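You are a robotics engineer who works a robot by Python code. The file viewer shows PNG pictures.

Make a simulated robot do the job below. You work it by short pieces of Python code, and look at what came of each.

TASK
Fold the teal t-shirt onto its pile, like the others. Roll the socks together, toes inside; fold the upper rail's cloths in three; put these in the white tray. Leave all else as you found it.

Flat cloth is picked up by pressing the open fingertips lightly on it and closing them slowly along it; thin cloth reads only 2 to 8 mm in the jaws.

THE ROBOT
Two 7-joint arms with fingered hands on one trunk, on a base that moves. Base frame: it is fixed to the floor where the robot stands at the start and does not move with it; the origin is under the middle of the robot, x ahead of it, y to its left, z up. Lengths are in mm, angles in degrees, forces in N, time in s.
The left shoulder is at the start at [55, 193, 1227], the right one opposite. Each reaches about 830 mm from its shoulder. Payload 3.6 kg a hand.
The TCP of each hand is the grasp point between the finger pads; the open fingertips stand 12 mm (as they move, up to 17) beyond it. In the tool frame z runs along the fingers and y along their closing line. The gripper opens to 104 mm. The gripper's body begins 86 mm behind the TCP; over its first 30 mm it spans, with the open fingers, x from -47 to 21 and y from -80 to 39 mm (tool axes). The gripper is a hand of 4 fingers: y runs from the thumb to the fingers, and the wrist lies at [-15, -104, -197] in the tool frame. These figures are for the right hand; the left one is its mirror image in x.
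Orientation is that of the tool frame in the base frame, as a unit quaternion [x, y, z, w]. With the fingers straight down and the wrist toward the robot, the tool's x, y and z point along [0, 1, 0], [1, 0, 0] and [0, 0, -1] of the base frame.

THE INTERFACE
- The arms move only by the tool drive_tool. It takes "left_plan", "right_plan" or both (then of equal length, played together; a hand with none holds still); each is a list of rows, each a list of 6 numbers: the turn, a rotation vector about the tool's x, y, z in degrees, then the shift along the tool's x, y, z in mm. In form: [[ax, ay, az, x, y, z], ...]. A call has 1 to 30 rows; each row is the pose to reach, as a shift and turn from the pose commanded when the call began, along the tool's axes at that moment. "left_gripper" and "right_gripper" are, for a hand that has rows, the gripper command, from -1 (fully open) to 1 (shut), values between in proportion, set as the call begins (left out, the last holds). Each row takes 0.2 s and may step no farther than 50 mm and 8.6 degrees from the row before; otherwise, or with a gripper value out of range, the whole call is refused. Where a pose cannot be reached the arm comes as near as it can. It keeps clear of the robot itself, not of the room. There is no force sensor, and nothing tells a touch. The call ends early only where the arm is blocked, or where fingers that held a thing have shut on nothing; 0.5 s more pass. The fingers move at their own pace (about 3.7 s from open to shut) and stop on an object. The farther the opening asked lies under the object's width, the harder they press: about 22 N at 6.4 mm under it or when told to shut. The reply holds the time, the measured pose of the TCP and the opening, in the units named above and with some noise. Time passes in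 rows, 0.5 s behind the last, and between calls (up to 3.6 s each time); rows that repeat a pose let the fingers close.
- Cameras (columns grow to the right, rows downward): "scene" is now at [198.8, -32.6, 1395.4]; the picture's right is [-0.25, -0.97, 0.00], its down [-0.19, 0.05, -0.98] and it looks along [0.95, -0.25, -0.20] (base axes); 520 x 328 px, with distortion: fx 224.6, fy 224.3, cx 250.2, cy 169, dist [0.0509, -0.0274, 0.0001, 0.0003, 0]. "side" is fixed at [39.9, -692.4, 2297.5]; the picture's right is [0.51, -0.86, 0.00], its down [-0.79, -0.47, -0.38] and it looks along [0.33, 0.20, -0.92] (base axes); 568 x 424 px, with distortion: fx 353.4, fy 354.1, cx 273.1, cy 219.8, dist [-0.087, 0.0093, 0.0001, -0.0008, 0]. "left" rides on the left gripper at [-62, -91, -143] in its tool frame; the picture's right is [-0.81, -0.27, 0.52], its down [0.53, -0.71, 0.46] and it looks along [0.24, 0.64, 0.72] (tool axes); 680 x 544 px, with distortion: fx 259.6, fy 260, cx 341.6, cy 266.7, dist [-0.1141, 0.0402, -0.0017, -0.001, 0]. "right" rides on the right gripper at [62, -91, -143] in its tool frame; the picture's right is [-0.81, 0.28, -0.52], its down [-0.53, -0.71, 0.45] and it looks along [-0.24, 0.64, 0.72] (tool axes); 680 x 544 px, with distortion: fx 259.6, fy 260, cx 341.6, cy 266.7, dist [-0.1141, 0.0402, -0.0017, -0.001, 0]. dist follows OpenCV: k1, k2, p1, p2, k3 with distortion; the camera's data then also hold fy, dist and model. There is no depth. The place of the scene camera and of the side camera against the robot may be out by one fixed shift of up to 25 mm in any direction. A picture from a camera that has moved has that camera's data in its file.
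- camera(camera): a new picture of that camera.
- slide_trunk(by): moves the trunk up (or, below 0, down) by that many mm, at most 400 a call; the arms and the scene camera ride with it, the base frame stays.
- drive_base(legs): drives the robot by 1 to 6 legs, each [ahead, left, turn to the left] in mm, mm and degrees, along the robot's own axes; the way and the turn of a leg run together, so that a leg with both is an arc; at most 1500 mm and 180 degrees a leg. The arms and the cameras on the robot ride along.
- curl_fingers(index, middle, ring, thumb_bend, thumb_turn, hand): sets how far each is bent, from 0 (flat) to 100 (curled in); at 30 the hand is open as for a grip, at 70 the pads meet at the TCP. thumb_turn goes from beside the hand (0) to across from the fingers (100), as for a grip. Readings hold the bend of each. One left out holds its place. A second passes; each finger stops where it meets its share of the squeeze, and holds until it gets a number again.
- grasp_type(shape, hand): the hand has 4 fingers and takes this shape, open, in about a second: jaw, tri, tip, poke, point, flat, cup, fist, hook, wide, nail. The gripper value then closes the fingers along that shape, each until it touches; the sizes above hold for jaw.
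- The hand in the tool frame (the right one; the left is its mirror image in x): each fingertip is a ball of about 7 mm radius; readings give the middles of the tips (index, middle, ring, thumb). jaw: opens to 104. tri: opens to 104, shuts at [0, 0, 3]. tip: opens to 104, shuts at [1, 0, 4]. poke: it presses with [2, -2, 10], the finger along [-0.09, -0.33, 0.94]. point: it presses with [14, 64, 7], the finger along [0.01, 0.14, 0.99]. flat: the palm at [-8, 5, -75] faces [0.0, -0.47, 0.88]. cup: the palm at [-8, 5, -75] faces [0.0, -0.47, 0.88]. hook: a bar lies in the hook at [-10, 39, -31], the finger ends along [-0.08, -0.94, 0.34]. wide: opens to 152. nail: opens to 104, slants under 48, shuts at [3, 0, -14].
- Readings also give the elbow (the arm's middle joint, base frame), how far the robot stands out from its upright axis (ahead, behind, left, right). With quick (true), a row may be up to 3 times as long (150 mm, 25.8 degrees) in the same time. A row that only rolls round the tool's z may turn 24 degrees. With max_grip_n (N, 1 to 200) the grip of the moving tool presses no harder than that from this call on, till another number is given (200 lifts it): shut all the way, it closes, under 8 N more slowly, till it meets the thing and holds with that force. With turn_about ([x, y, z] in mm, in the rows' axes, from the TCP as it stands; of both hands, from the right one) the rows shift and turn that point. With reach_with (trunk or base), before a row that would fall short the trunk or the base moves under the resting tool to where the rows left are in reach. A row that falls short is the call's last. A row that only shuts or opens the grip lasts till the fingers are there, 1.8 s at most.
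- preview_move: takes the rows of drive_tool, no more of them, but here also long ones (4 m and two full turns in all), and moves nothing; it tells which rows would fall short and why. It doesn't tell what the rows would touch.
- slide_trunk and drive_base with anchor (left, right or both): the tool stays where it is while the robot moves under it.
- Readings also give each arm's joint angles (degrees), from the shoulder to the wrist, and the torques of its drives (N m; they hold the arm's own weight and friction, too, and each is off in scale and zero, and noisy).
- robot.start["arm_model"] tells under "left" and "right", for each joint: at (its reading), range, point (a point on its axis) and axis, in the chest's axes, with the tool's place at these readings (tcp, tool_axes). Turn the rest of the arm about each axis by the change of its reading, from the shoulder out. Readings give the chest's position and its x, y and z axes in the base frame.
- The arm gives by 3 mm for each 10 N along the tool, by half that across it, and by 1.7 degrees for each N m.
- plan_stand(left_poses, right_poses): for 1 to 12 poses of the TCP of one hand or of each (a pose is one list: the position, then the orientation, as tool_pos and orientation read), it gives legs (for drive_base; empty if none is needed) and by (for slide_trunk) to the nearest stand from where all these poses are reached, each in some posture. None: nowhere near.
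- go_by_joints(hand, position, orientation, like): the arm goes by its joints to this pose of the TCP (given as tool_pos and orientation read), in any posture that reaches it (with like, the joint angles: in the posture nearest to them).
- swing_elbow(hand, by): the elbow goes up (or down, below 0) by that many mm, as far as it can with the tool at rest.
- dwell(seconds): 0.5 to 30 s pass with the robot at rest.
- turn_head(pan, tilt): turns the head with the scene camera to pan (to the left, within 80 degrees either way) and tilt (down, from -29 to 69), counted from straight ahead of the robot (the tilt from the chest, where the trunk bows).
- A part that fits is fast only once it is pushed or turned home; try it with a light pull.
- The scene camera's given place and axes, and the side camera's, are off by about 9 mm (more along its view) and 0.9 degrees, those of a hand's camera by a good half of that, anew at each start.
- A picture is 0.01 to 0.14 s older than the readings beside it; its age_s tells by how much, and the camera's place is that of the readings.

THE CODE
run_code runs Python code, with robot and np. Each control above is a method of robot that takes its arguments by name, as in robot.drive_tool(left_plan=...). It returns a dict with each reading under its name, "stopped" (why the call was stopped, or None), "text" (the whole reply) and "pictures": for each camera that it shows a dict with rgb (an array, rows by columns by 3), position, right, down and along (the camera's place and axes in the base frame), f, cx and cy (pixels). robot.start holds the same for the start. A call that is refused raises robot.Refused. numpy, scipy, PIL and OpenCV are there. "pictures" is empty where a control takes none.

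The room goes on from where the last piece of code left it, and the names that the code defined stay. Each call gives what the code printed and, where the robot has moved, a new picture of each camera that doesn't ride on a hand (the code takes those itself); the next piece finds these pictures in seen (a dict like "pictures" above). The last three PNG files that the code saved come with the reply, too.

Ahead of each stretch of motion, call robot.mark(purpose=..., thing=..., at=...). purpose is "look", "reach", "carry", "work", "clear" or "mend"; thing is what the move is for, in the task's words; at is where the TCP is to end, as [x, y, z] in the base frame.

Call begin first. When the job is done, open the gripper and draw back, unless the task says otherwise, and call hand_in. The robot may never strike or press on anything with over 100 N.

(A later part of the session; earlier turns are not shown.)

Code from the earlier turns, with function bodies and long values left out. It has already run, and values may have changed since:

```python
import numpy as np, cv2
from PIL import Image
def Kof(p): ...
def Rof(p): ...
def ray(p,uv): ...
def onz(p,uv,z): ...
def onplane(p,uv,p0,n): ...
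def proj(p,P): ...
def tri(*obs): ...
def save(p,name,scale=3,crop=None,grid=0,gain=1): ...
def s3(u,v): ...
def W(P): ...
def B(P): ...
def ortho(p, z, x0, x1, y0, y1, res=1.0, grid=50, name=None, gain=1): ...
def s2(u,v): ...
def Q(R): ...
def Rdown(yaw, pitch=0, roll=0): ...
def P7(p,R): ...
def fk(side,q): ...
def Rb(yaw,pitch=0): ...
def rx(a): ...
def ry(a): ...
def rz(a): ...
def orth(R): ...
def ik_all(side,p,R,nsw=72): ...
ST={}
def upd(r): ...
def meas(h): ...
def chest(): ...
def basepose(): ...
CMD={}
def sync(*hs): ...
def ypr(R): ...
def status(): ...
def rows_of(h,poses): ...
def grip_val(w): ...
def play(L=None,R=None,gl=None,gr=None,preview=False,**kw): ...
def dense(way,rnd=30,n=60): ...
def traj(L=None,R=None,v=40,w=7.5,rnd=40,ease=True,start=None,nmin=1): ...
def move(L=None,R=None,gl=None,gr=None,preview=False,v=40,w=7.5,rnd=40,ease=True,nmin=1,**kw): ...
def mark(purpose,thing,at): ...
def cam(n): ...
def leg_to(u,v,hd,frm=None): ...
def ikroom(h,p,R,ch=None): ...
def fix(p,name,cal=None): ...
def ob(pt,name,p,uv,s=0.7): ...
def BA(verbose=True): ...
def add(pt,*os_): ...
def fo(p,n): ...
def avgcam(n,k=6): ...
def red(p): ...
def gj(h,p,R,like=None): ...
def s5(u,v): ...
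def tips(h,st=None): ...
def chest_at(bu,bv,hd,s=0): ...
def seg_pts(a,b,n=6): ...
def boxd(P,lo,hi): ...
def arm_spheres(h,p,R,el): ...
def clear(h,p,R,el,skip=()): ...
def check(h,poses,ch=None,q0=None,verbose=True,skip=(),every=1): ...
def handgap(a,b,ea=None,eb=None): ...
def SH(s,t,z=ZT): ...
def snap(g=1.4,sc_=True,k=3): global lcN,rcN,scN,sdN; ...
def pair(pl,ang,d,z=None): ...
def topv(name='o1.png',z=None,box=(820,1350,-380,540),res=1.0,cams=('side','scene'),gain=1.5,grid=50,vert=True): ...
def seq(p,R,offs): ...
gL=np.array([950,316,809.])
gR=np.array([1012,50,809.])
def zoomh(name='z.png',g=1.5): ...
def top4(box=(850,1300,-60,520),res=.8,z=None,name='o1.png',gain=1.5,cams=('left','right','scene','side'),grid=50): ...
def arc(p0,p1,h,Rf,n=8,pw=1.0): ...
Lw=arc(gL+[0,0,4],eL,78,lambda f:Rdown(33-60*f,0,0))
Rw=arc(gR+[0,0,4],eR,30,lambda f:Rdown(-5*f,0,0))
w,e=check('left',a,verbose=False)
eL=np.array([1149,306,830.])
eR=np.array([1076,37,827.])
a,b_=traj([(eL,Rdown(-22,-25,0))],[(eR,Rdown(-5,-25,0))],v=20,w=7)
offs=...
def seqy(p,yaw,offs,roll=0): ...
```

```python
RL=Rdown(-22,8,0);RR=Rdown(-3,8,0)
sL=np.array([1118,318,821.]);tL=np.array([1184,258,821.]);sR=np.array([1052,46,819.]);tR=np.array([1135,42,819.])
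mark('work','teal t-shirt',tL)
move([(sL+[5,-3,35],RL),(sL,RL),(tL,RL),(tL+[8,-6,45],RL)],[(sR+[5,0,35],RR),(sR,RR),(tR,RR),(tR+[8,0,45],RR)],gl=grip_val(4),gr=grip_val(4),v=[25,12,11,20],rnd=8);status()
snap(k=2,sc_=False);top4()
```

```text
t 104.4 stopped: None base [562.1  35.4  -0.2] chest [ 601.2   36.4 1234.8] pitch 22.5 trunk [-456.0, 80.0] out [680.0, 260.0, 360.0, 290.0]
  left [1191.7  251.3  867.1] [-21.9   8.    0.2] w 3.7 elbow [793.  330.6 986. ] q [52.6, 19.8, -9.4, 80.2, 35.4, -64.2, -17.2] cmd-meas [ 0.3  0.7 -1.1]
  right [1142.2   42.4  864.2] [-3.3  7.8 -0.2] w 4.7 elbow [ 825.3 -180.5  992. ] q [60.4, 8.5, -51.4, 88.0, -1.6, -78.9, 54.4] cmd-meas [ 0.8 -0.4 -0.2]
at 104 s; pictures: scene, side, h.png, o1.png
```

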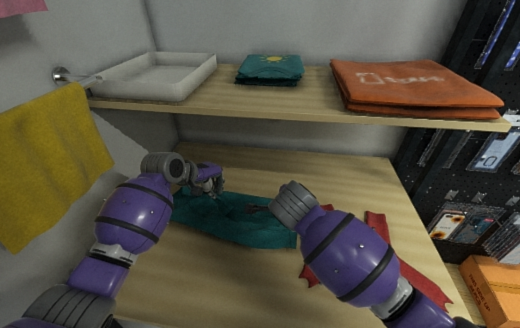

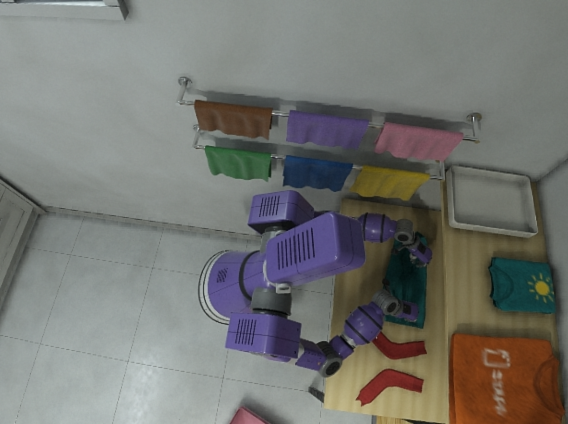

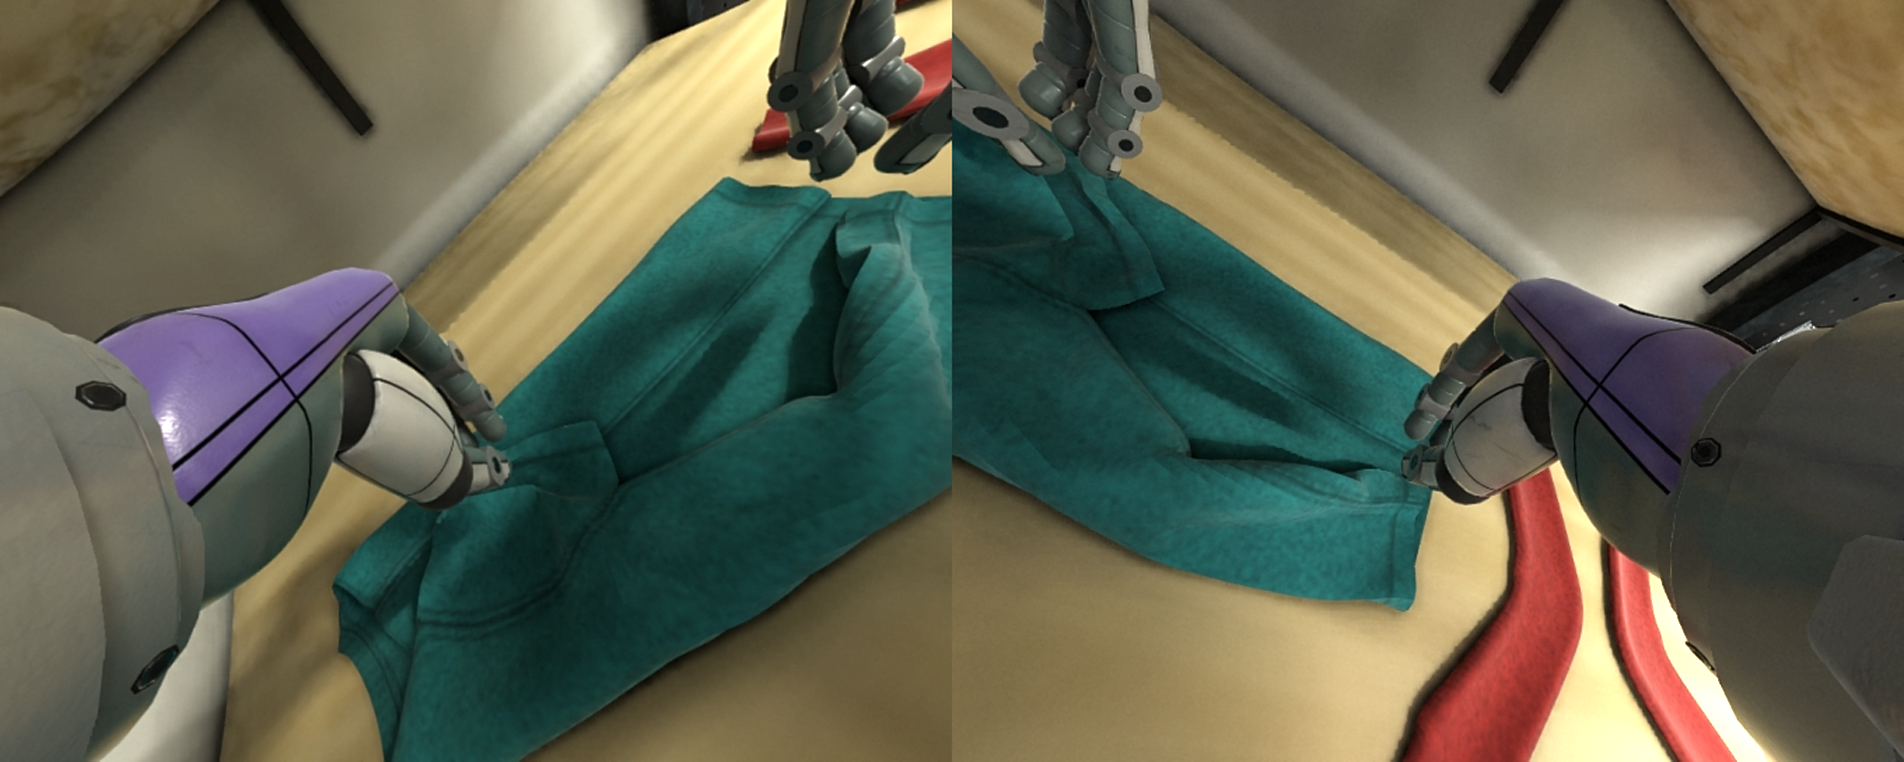

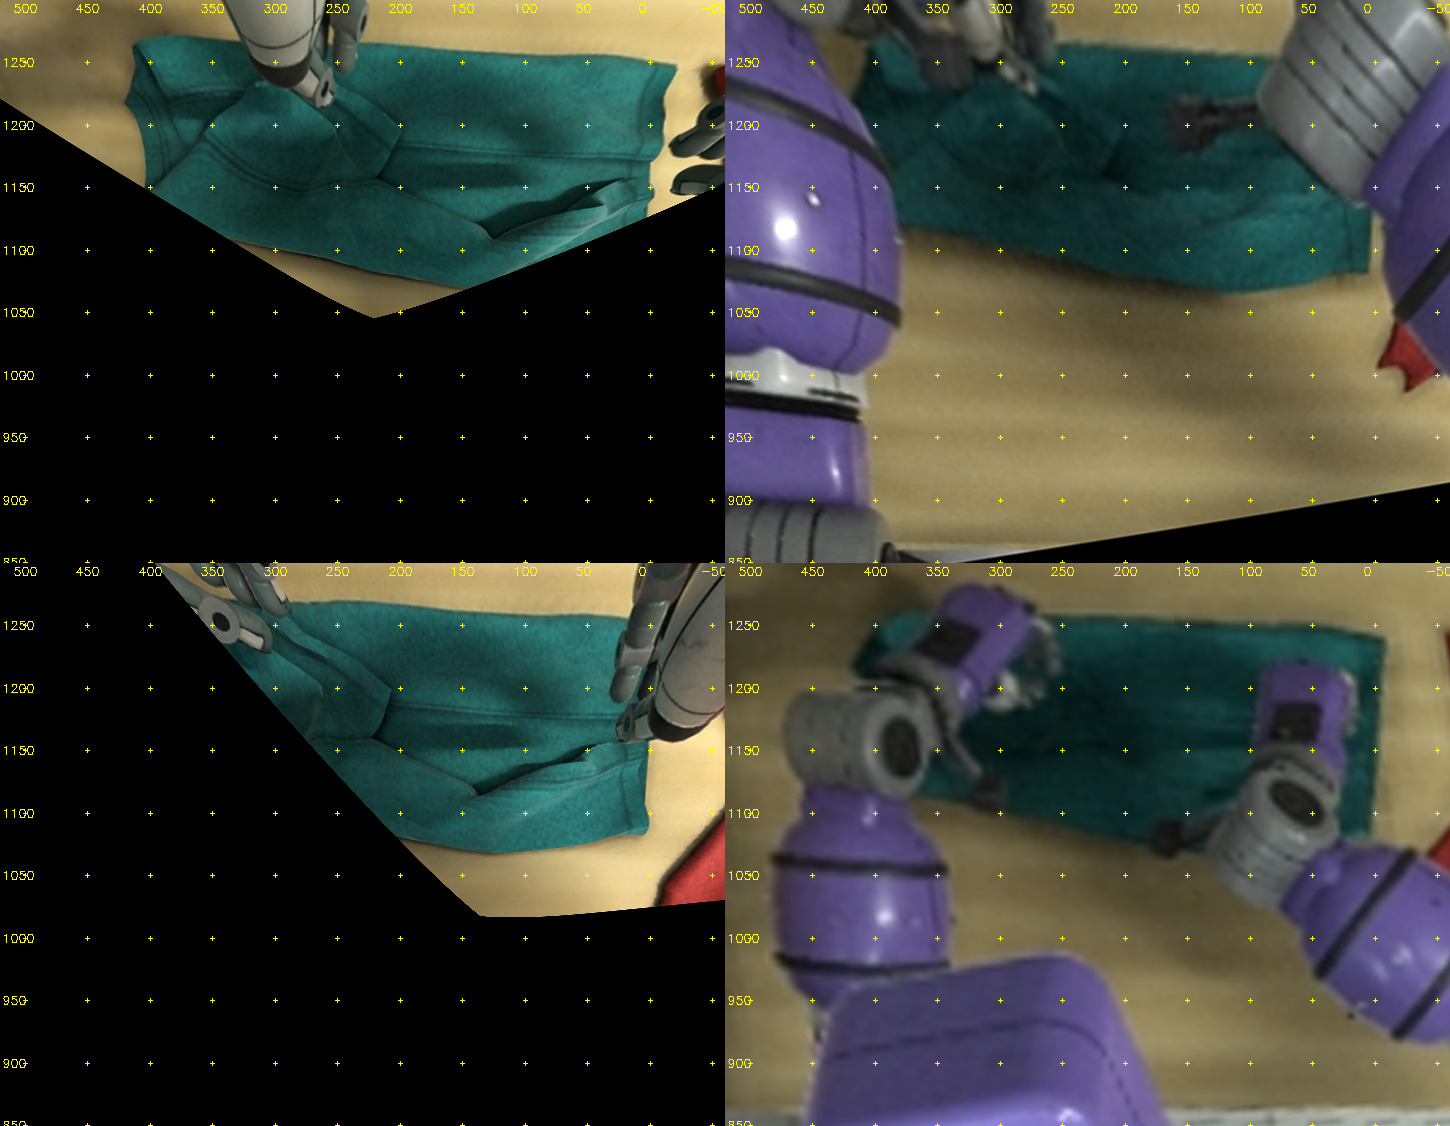

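```python
RL=Rdown(3,0,3);RR=Rdown(-3,0,0)
sL=np.array([1190,364,812.]);sR=np.array([1162,36,812.])
mark('mend','teal t-shirt',sL)
move([(sL+[0,-10,45],RL),(sL+[0,0,14],RL),(sL,RL)],[(sR+[0,0,50],RR),(sR+[0,0,14],RR),(sR,RR)],gl=grip_val(36),gr=grip_val(51),v=[26,14,6],rnd=15,ease=False);status()
print(ST['left_fingertips'],ST['right_fingertips'])
snap(k=2,sc_=False);top4()
```

```text
t 106.5 stopped: None base [562.   35.5  -0.2] chest [ 600.1   36.2 1235.1] pitch 22.4 trunk [-456.0, 80.0] out [690.0, 260.0, 390.0, 270.0]
  left [1189.   363.5  815.1] [2.9 0.2 3.1] w 35.8 elbow [796.5 338.9 993. ] q [53.8, 21.3, -6.0, 68.4, 18.3, -61.9, 0.1] cmd-meas [ 1.   0.5 -3.1]
  right [1161.1   36.9  815. ] [-3.2  0.2  0.1] w 50.4 elbow [ 836. -160. 1001.] q [62.7, 4.8, -48.8, 71.7, 4.6, -71.6, 49.7] cmd-meas [ 0.9 -0.9 -3. ]
[[-5.6, 24.6, 3.9], [11.0, 25.5, 3.5], [27.8, 25.9, -0.3], [-0.2, -25.9, 2.6]] [[5.6, 31.6, 3.7], [-10.6, 33.4, 4.5], [-27.1, 32.8, -0.1], [-0.1, -33.6, 3.4]]
at 106 s; pictures: scene, side, h.png, o1.png
```

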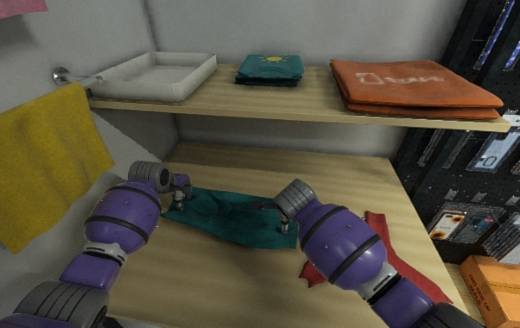

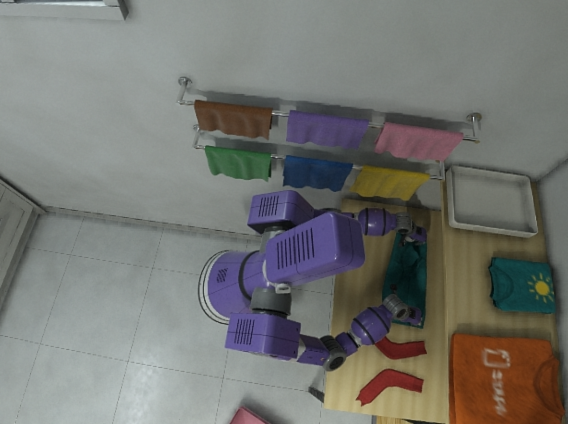

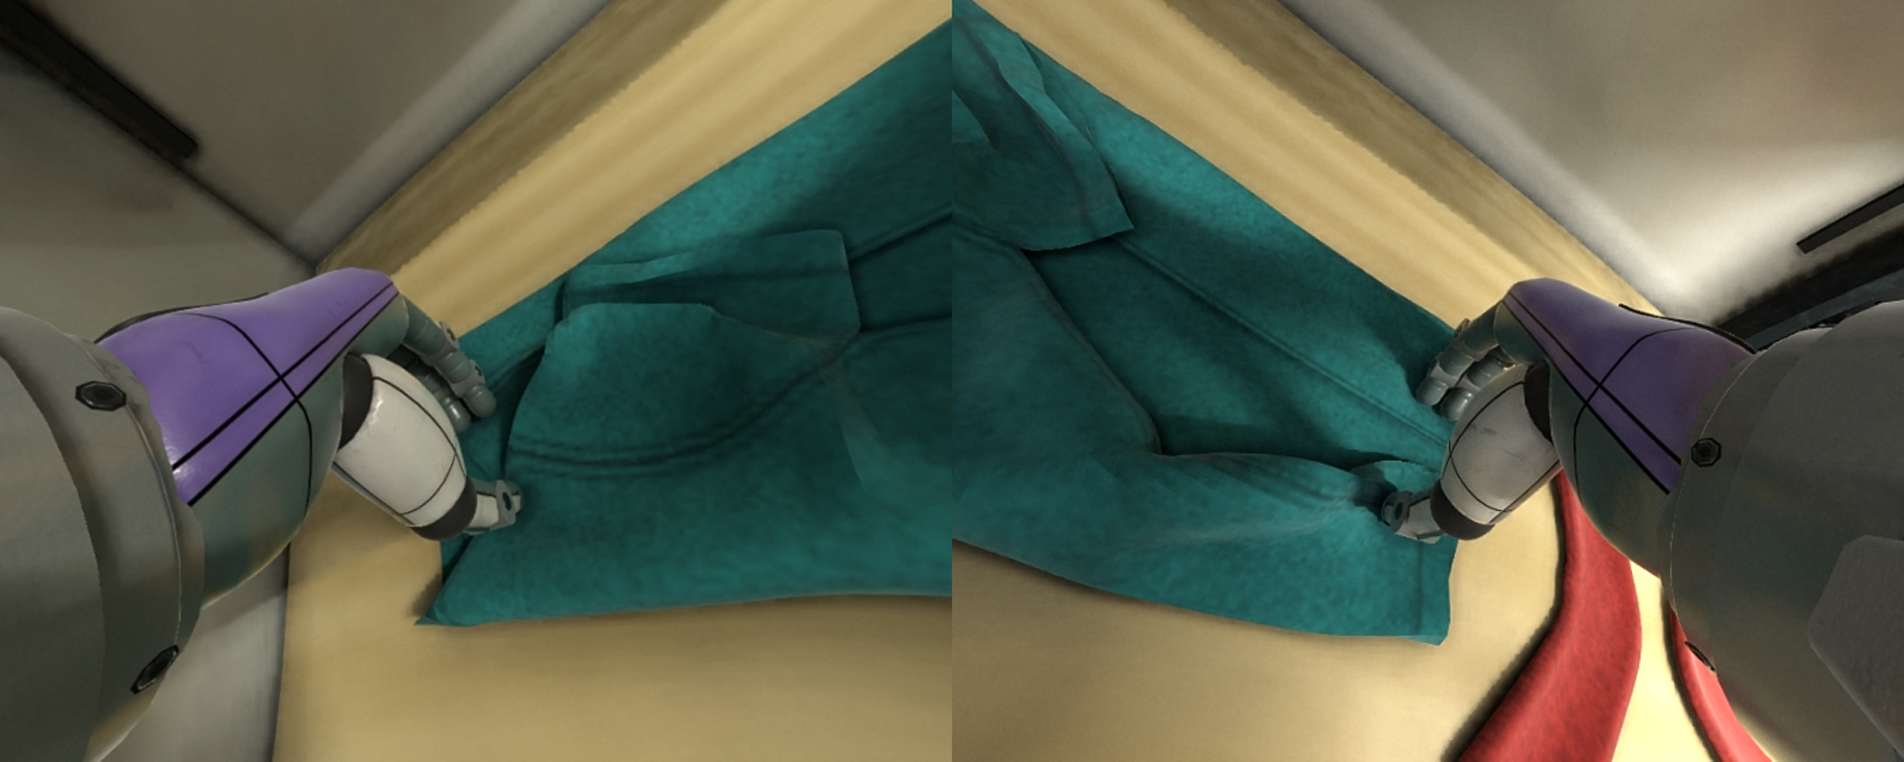

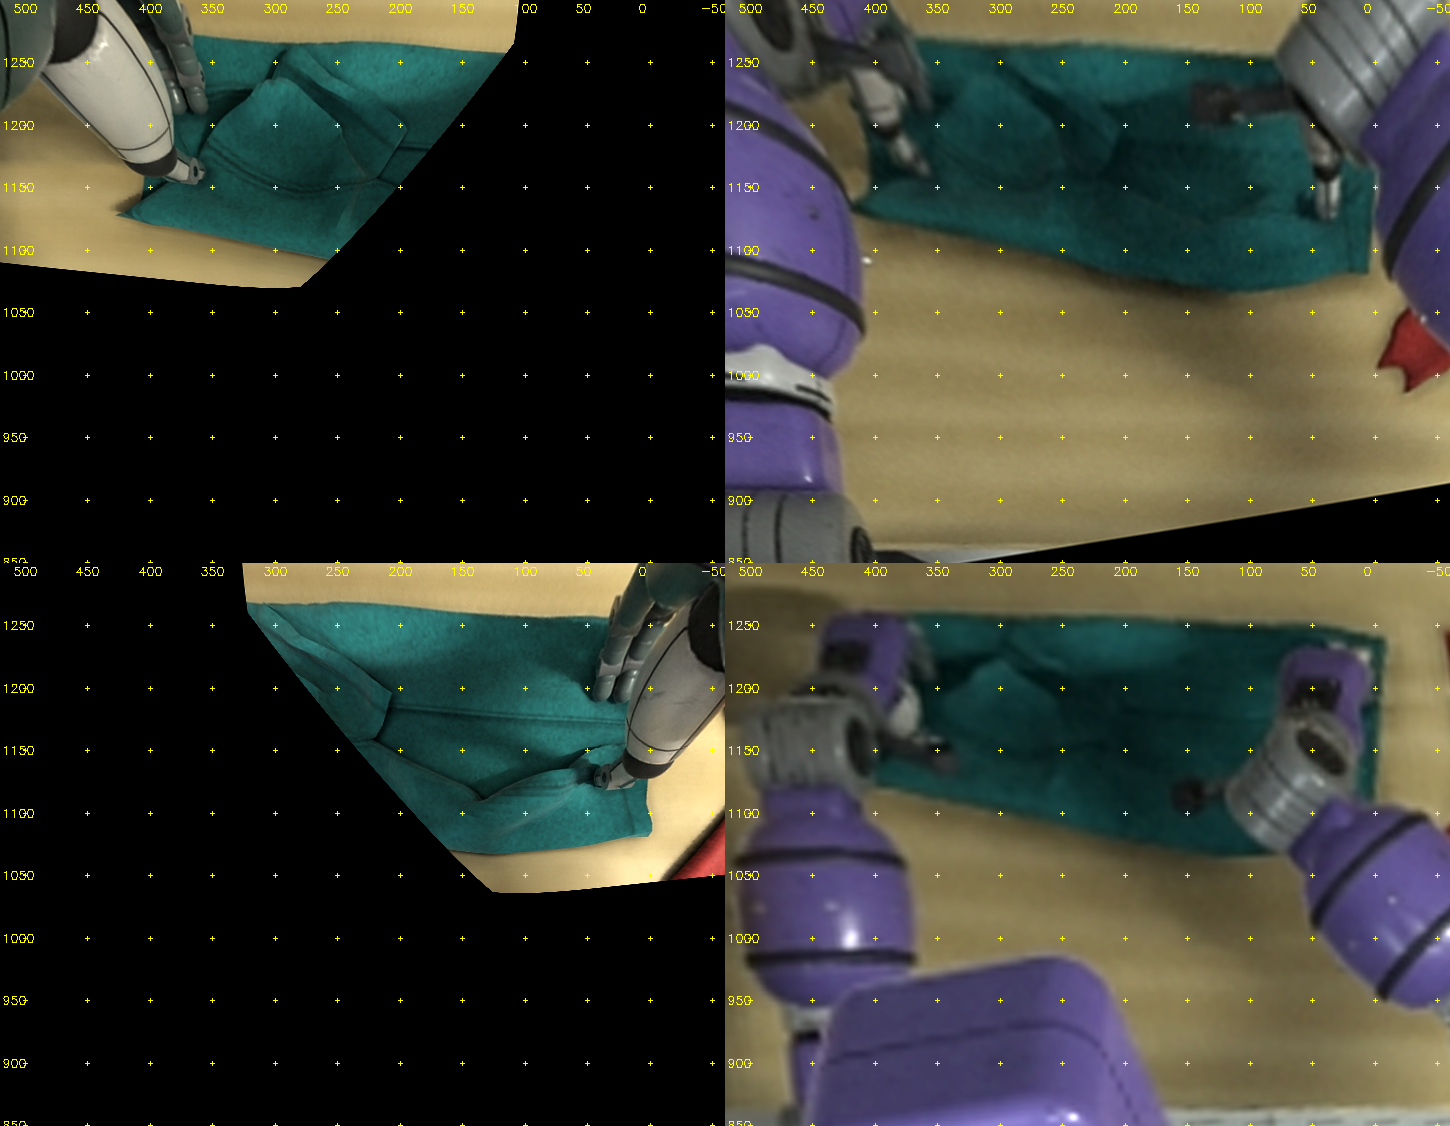

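```python
n=11
Lp=[(sL+[-min(29,2.9*(i+1)),min(7,.8*(i+1)),1],RL) for i in range(n)];Rp=[(sR+[-min(16,2.9*(i+1)),-min(6,.8*(i+1)),1],RR) for i in range(n)]
play(Lp,Rp,gl=grip_val(94),gr=grip_val(83));status()
snap(k=2,sc_=False);top4()
```

```text
t 109.1 stopped: None base [562.   35.5  -0.2] chest [ 600.8   36.5 1234.9] pitch 22.4 trunk [-456.0, 80.0] out [670.0, 260.0, 390.0, 280.0]
  left [1160.7  370.4  815.6] [2.9 0.4 3.1] w 82.8 elbow [767.9 350.8 980. ] q [47.6, 23.4, -4.1, 77.3, 19.5, -64.5, 1.2] cmd-meas [ 0.3  0.6 -2.6]
  right [1145.1   30.5  815. ] [-3.4  0.1 -0. ] w 32.6 elbow [ 825.6 -171.9  992. ] q [60.2, 7.0, -48.8, 77.5, 4.0, -74.2, 50.3] cmd-meas [ 0.9 -0.5 -2. ]
at 109 s; pictures: scene, side, h.png, o1.png
```

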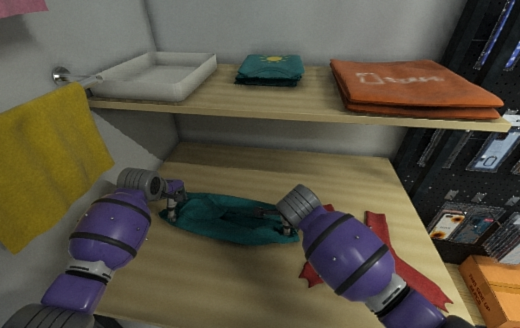

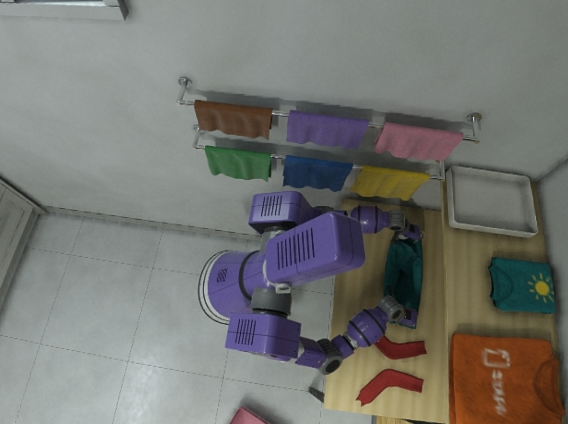

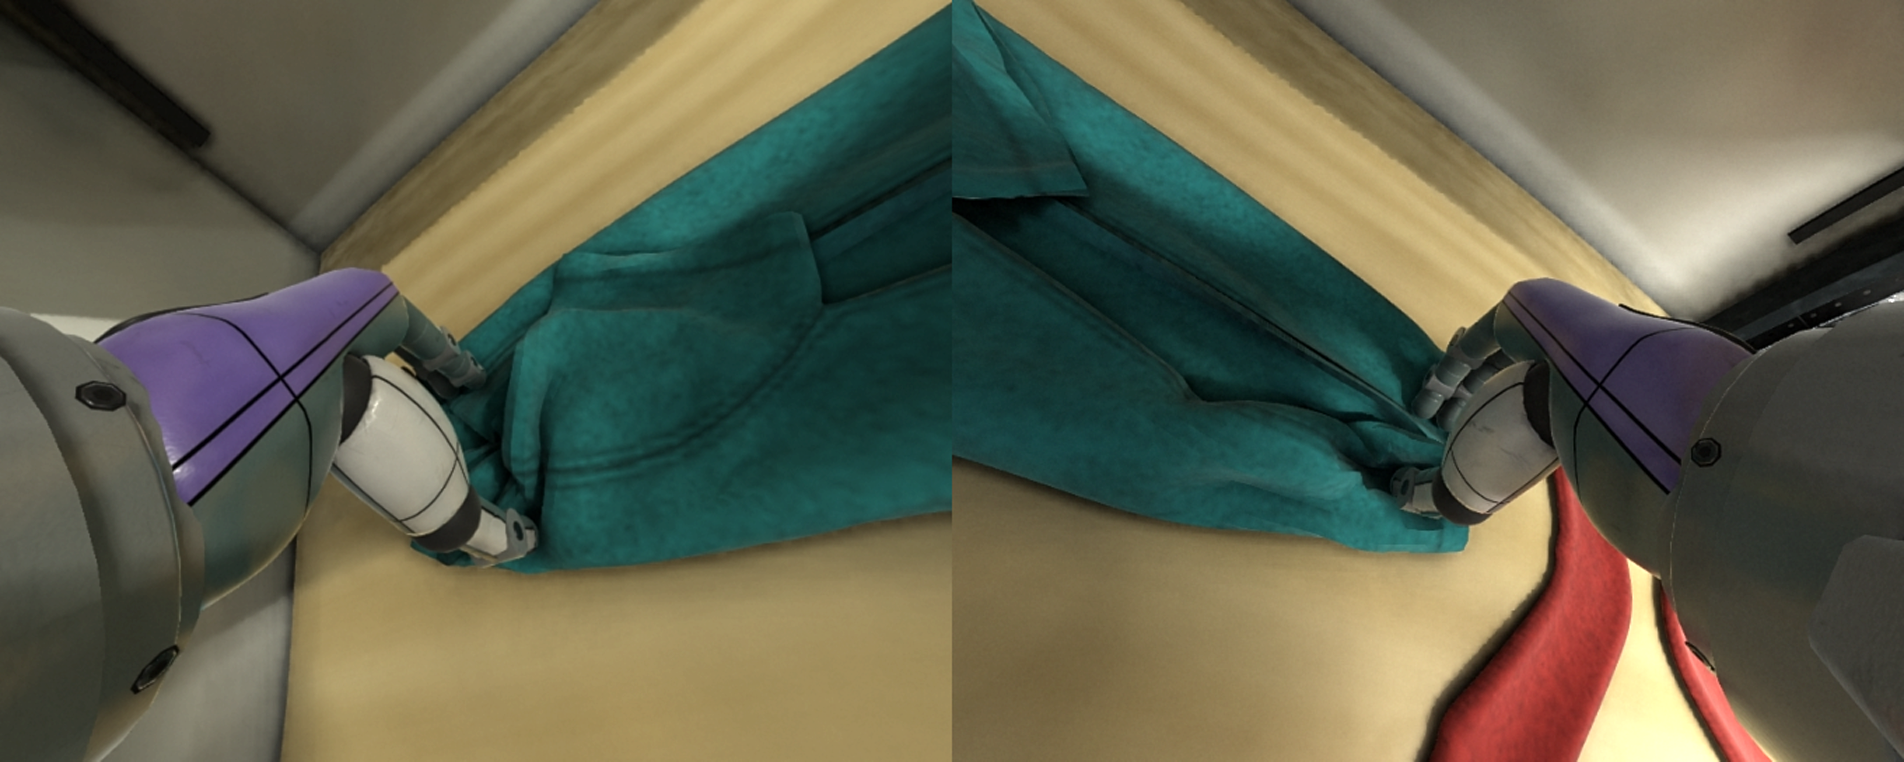

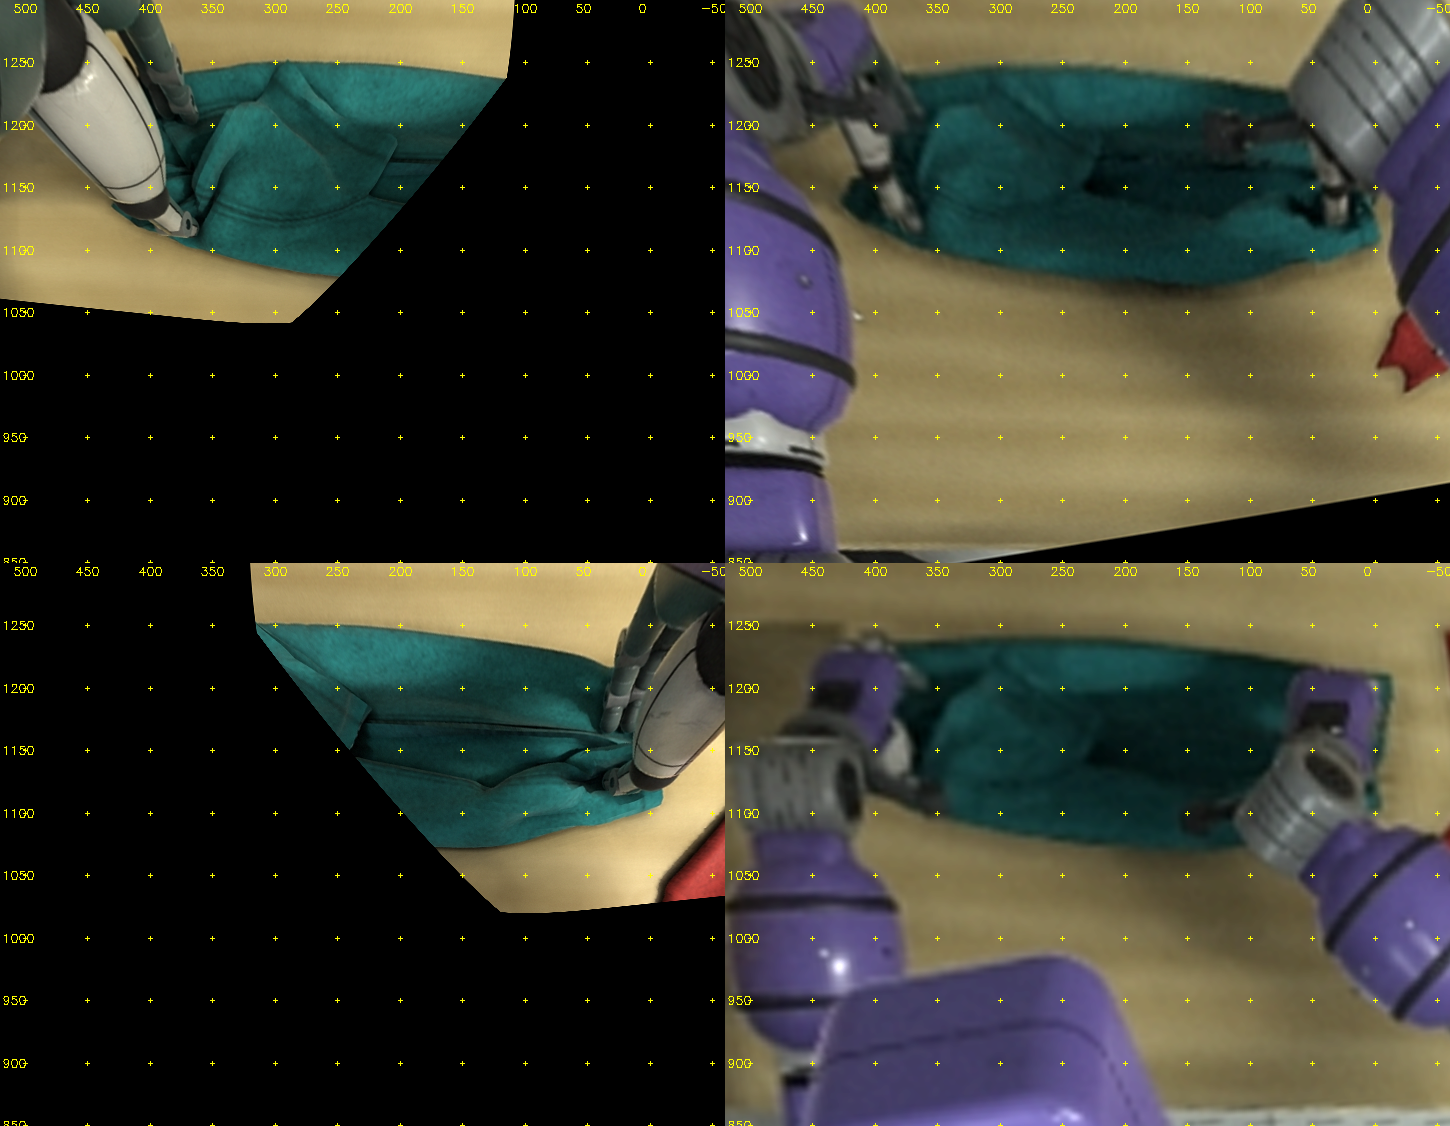

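```python
for k in('left_bend','right_bend','left_fingertips','right_fingertips','left_joint torques','right_joint torques','left_shape','right_shape'): print(k,ST[k])
print(grip_val(94),grip_val(83))
snap(k=2,sc_=True);zoomh()
```

```text
left_bend [37.0, 38.0, 41.0, 42.0, 99.0]
right_bend [58.0, 57.0, 61.0, 58.0, 100.0]
left_fingertips [[-5.4, 45.8, 5.8], [10.5, 48.9, 4.5], [28.1, 45.1, -0.4], [0.1, -43.8, 2.6]]
right_fingertips [[6.4, 22.9, 3.9], [-10.7, 23.6, 5.0], [-27.0, 19.1, 0.2], [0.6, -20.8, 3.5]]
left_joint torques [11.28, 5.5, 2.7, 4.8, -0.23, 0.03, -0.02]
right_joint torques [13.02, -0.82, 2.38, 3.72, 0.01, -0.03, 0.03]
left_shape jaw
right_shape jaw
-0.8076923076923077 -0.5961538461538463
at 109 s; pictures: h.png, scene.png, z.png
```

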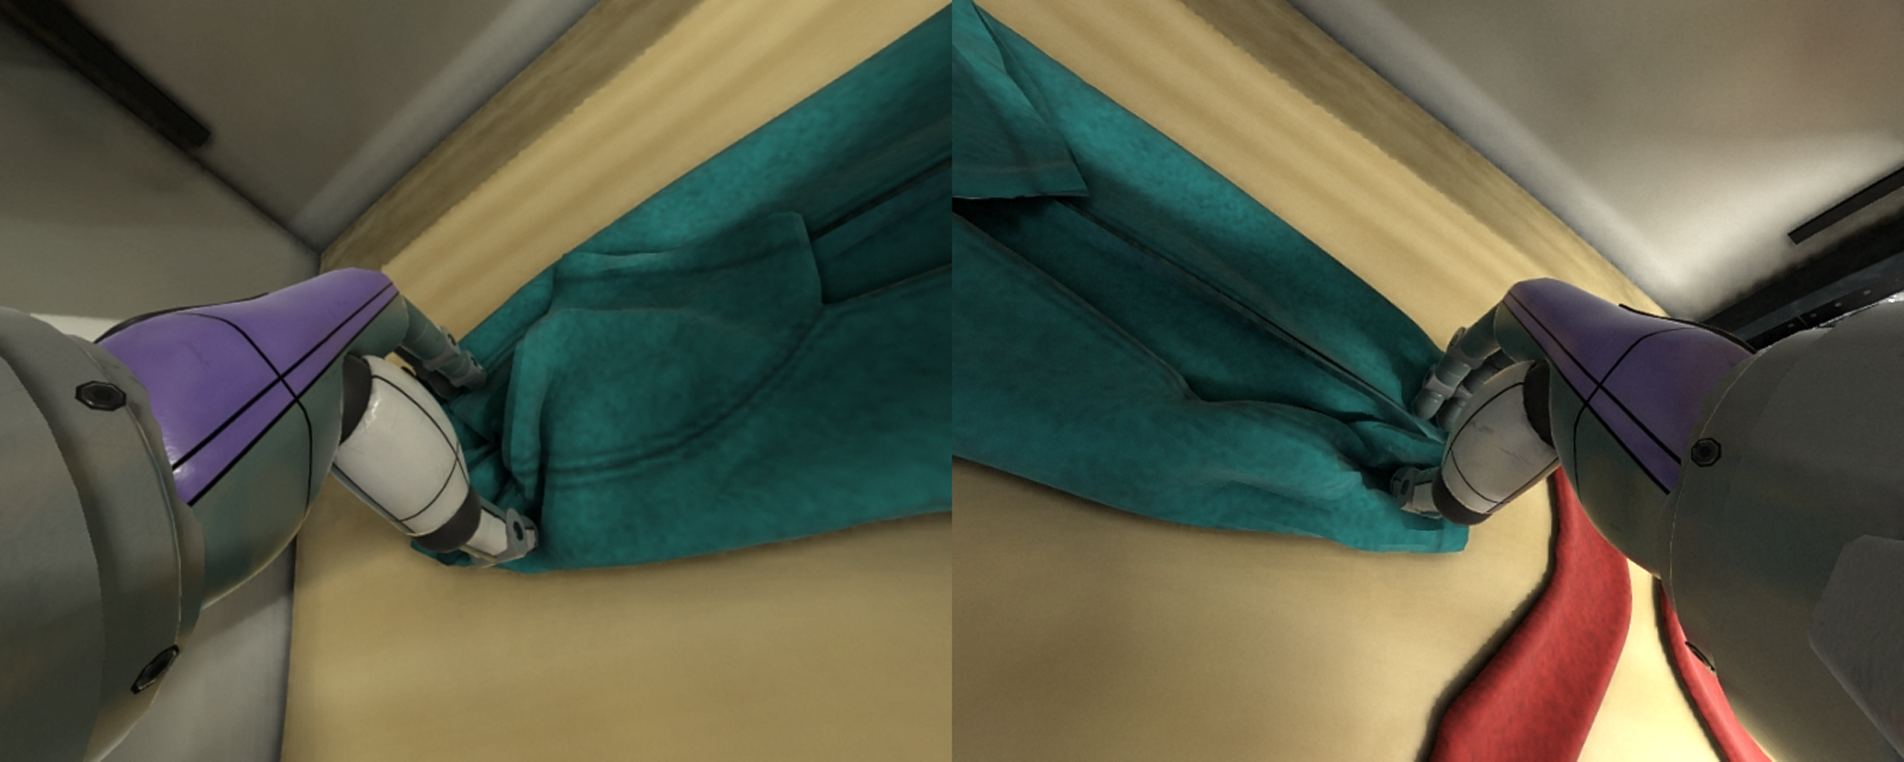

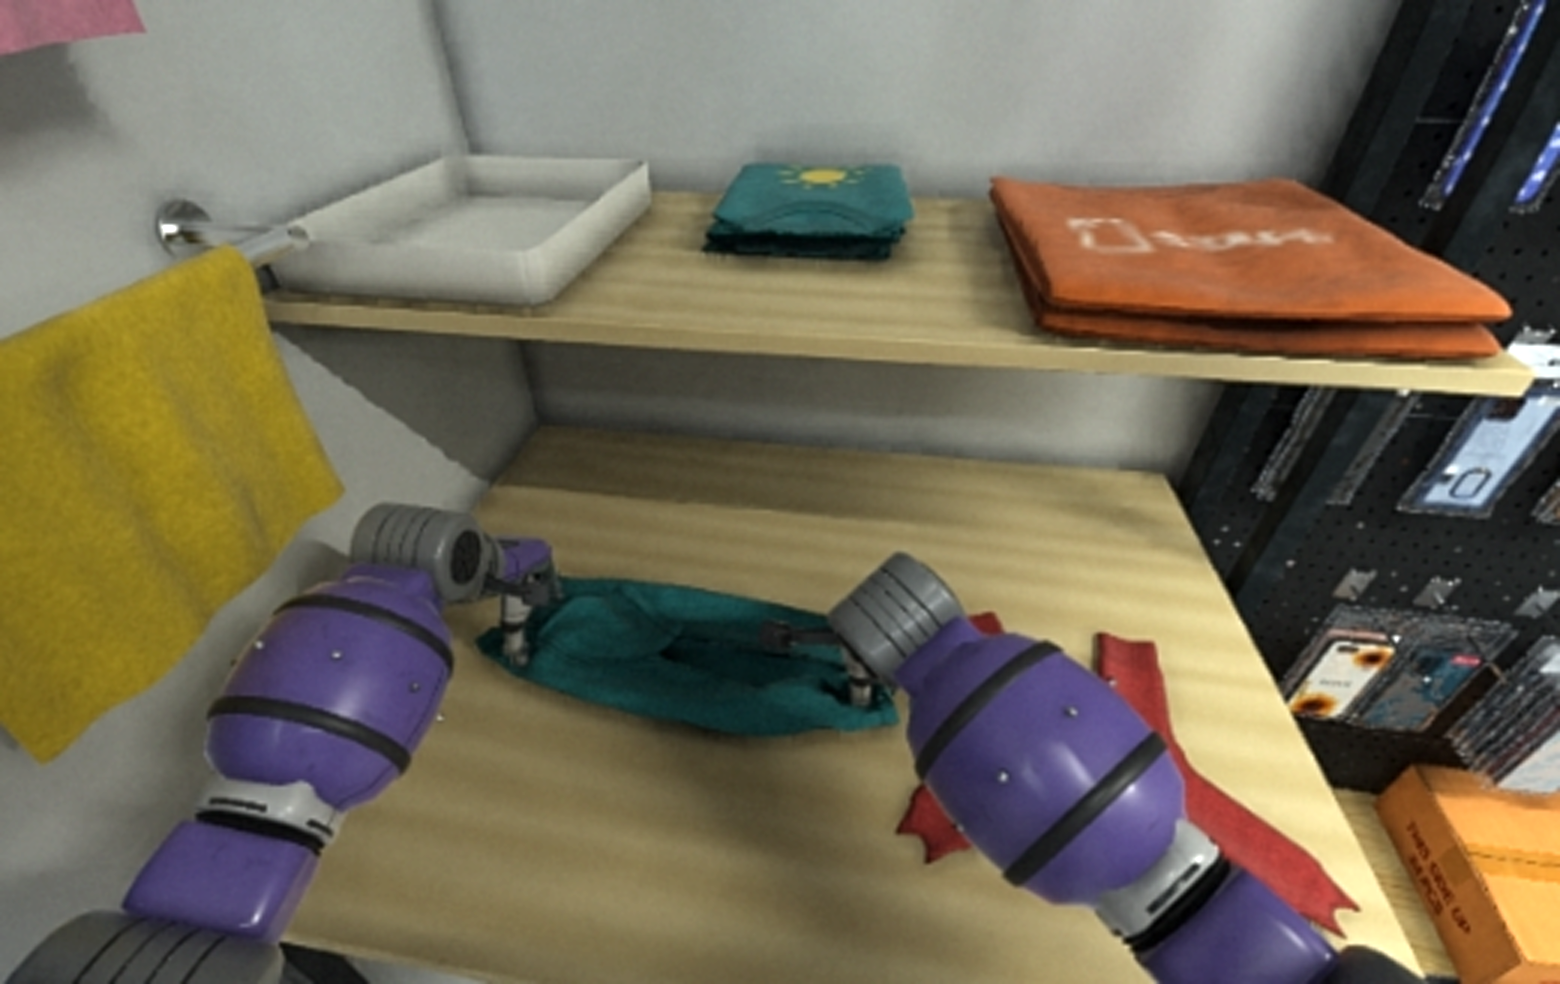

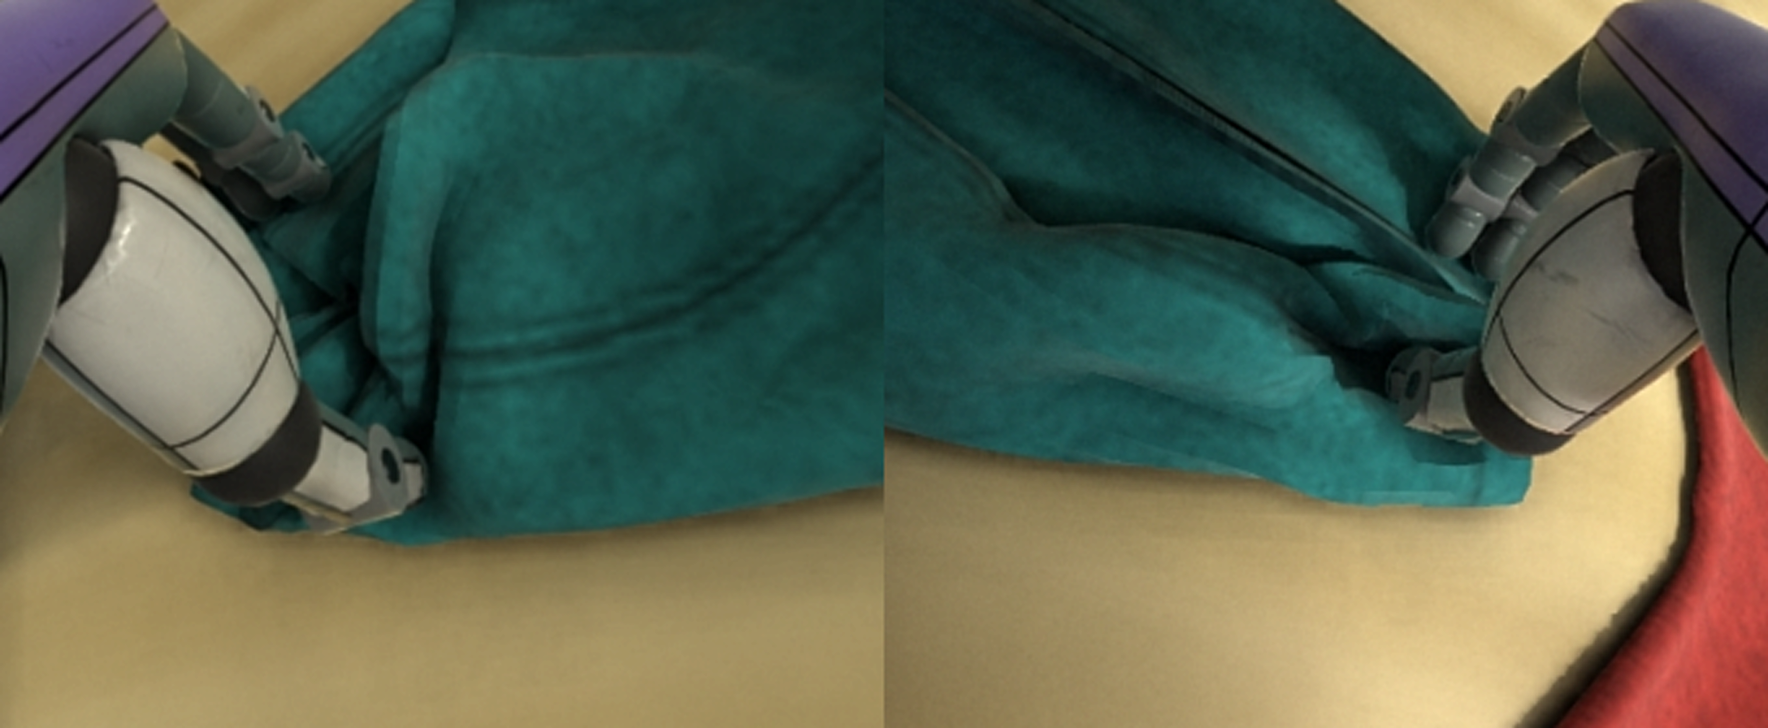

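```python
pL,pR=CMD['left'][0].copy(),CMD['right'][0].copy()
mark('mend','teal t-shirt',pL+[-20,-10,70])
move([(pL+[0,0,40],RL),(pL+[-40,-15,75],Rdown(5,5,5))],[(pR+[0,0,40],RR),(pR+[-40,-15,75],Rdown(0,5,0))],v=[14,28],rnd=15);status()
snap(k=2,sc_=False);top4()
```

```text
t 110.8 stopped: None base [562.1  35.4  -0.2] chest [ 601.1   36.6 1235.3] pitch 22.4 trunk [-456.0, 80.0] out [630.0, 260.0, 390.0, 320.0]
  left [1120.4  355.8  889.1] [5.2 5.  4.8] w 95.7 elbow [732.9 357.9 965. ] q [39.9, 24.5, -0.5, 101.7, 15.2, -77.1, 8.1] cmd-meas [ 0.6  0.2 -1.1]
  right [1104.7   15.3  889.1] [-0.2  5.1 -0.1] w 82.3 elbow [ 812.9 -215.4  988. ] q [57.8, 15.0, -48.7, 101.8, 4.6, -86.2, 50.0] cmd-meas [ 1.3 -0.3 -1.1]
at 111 s; pictures: scene, side, h.png, o1.png
```

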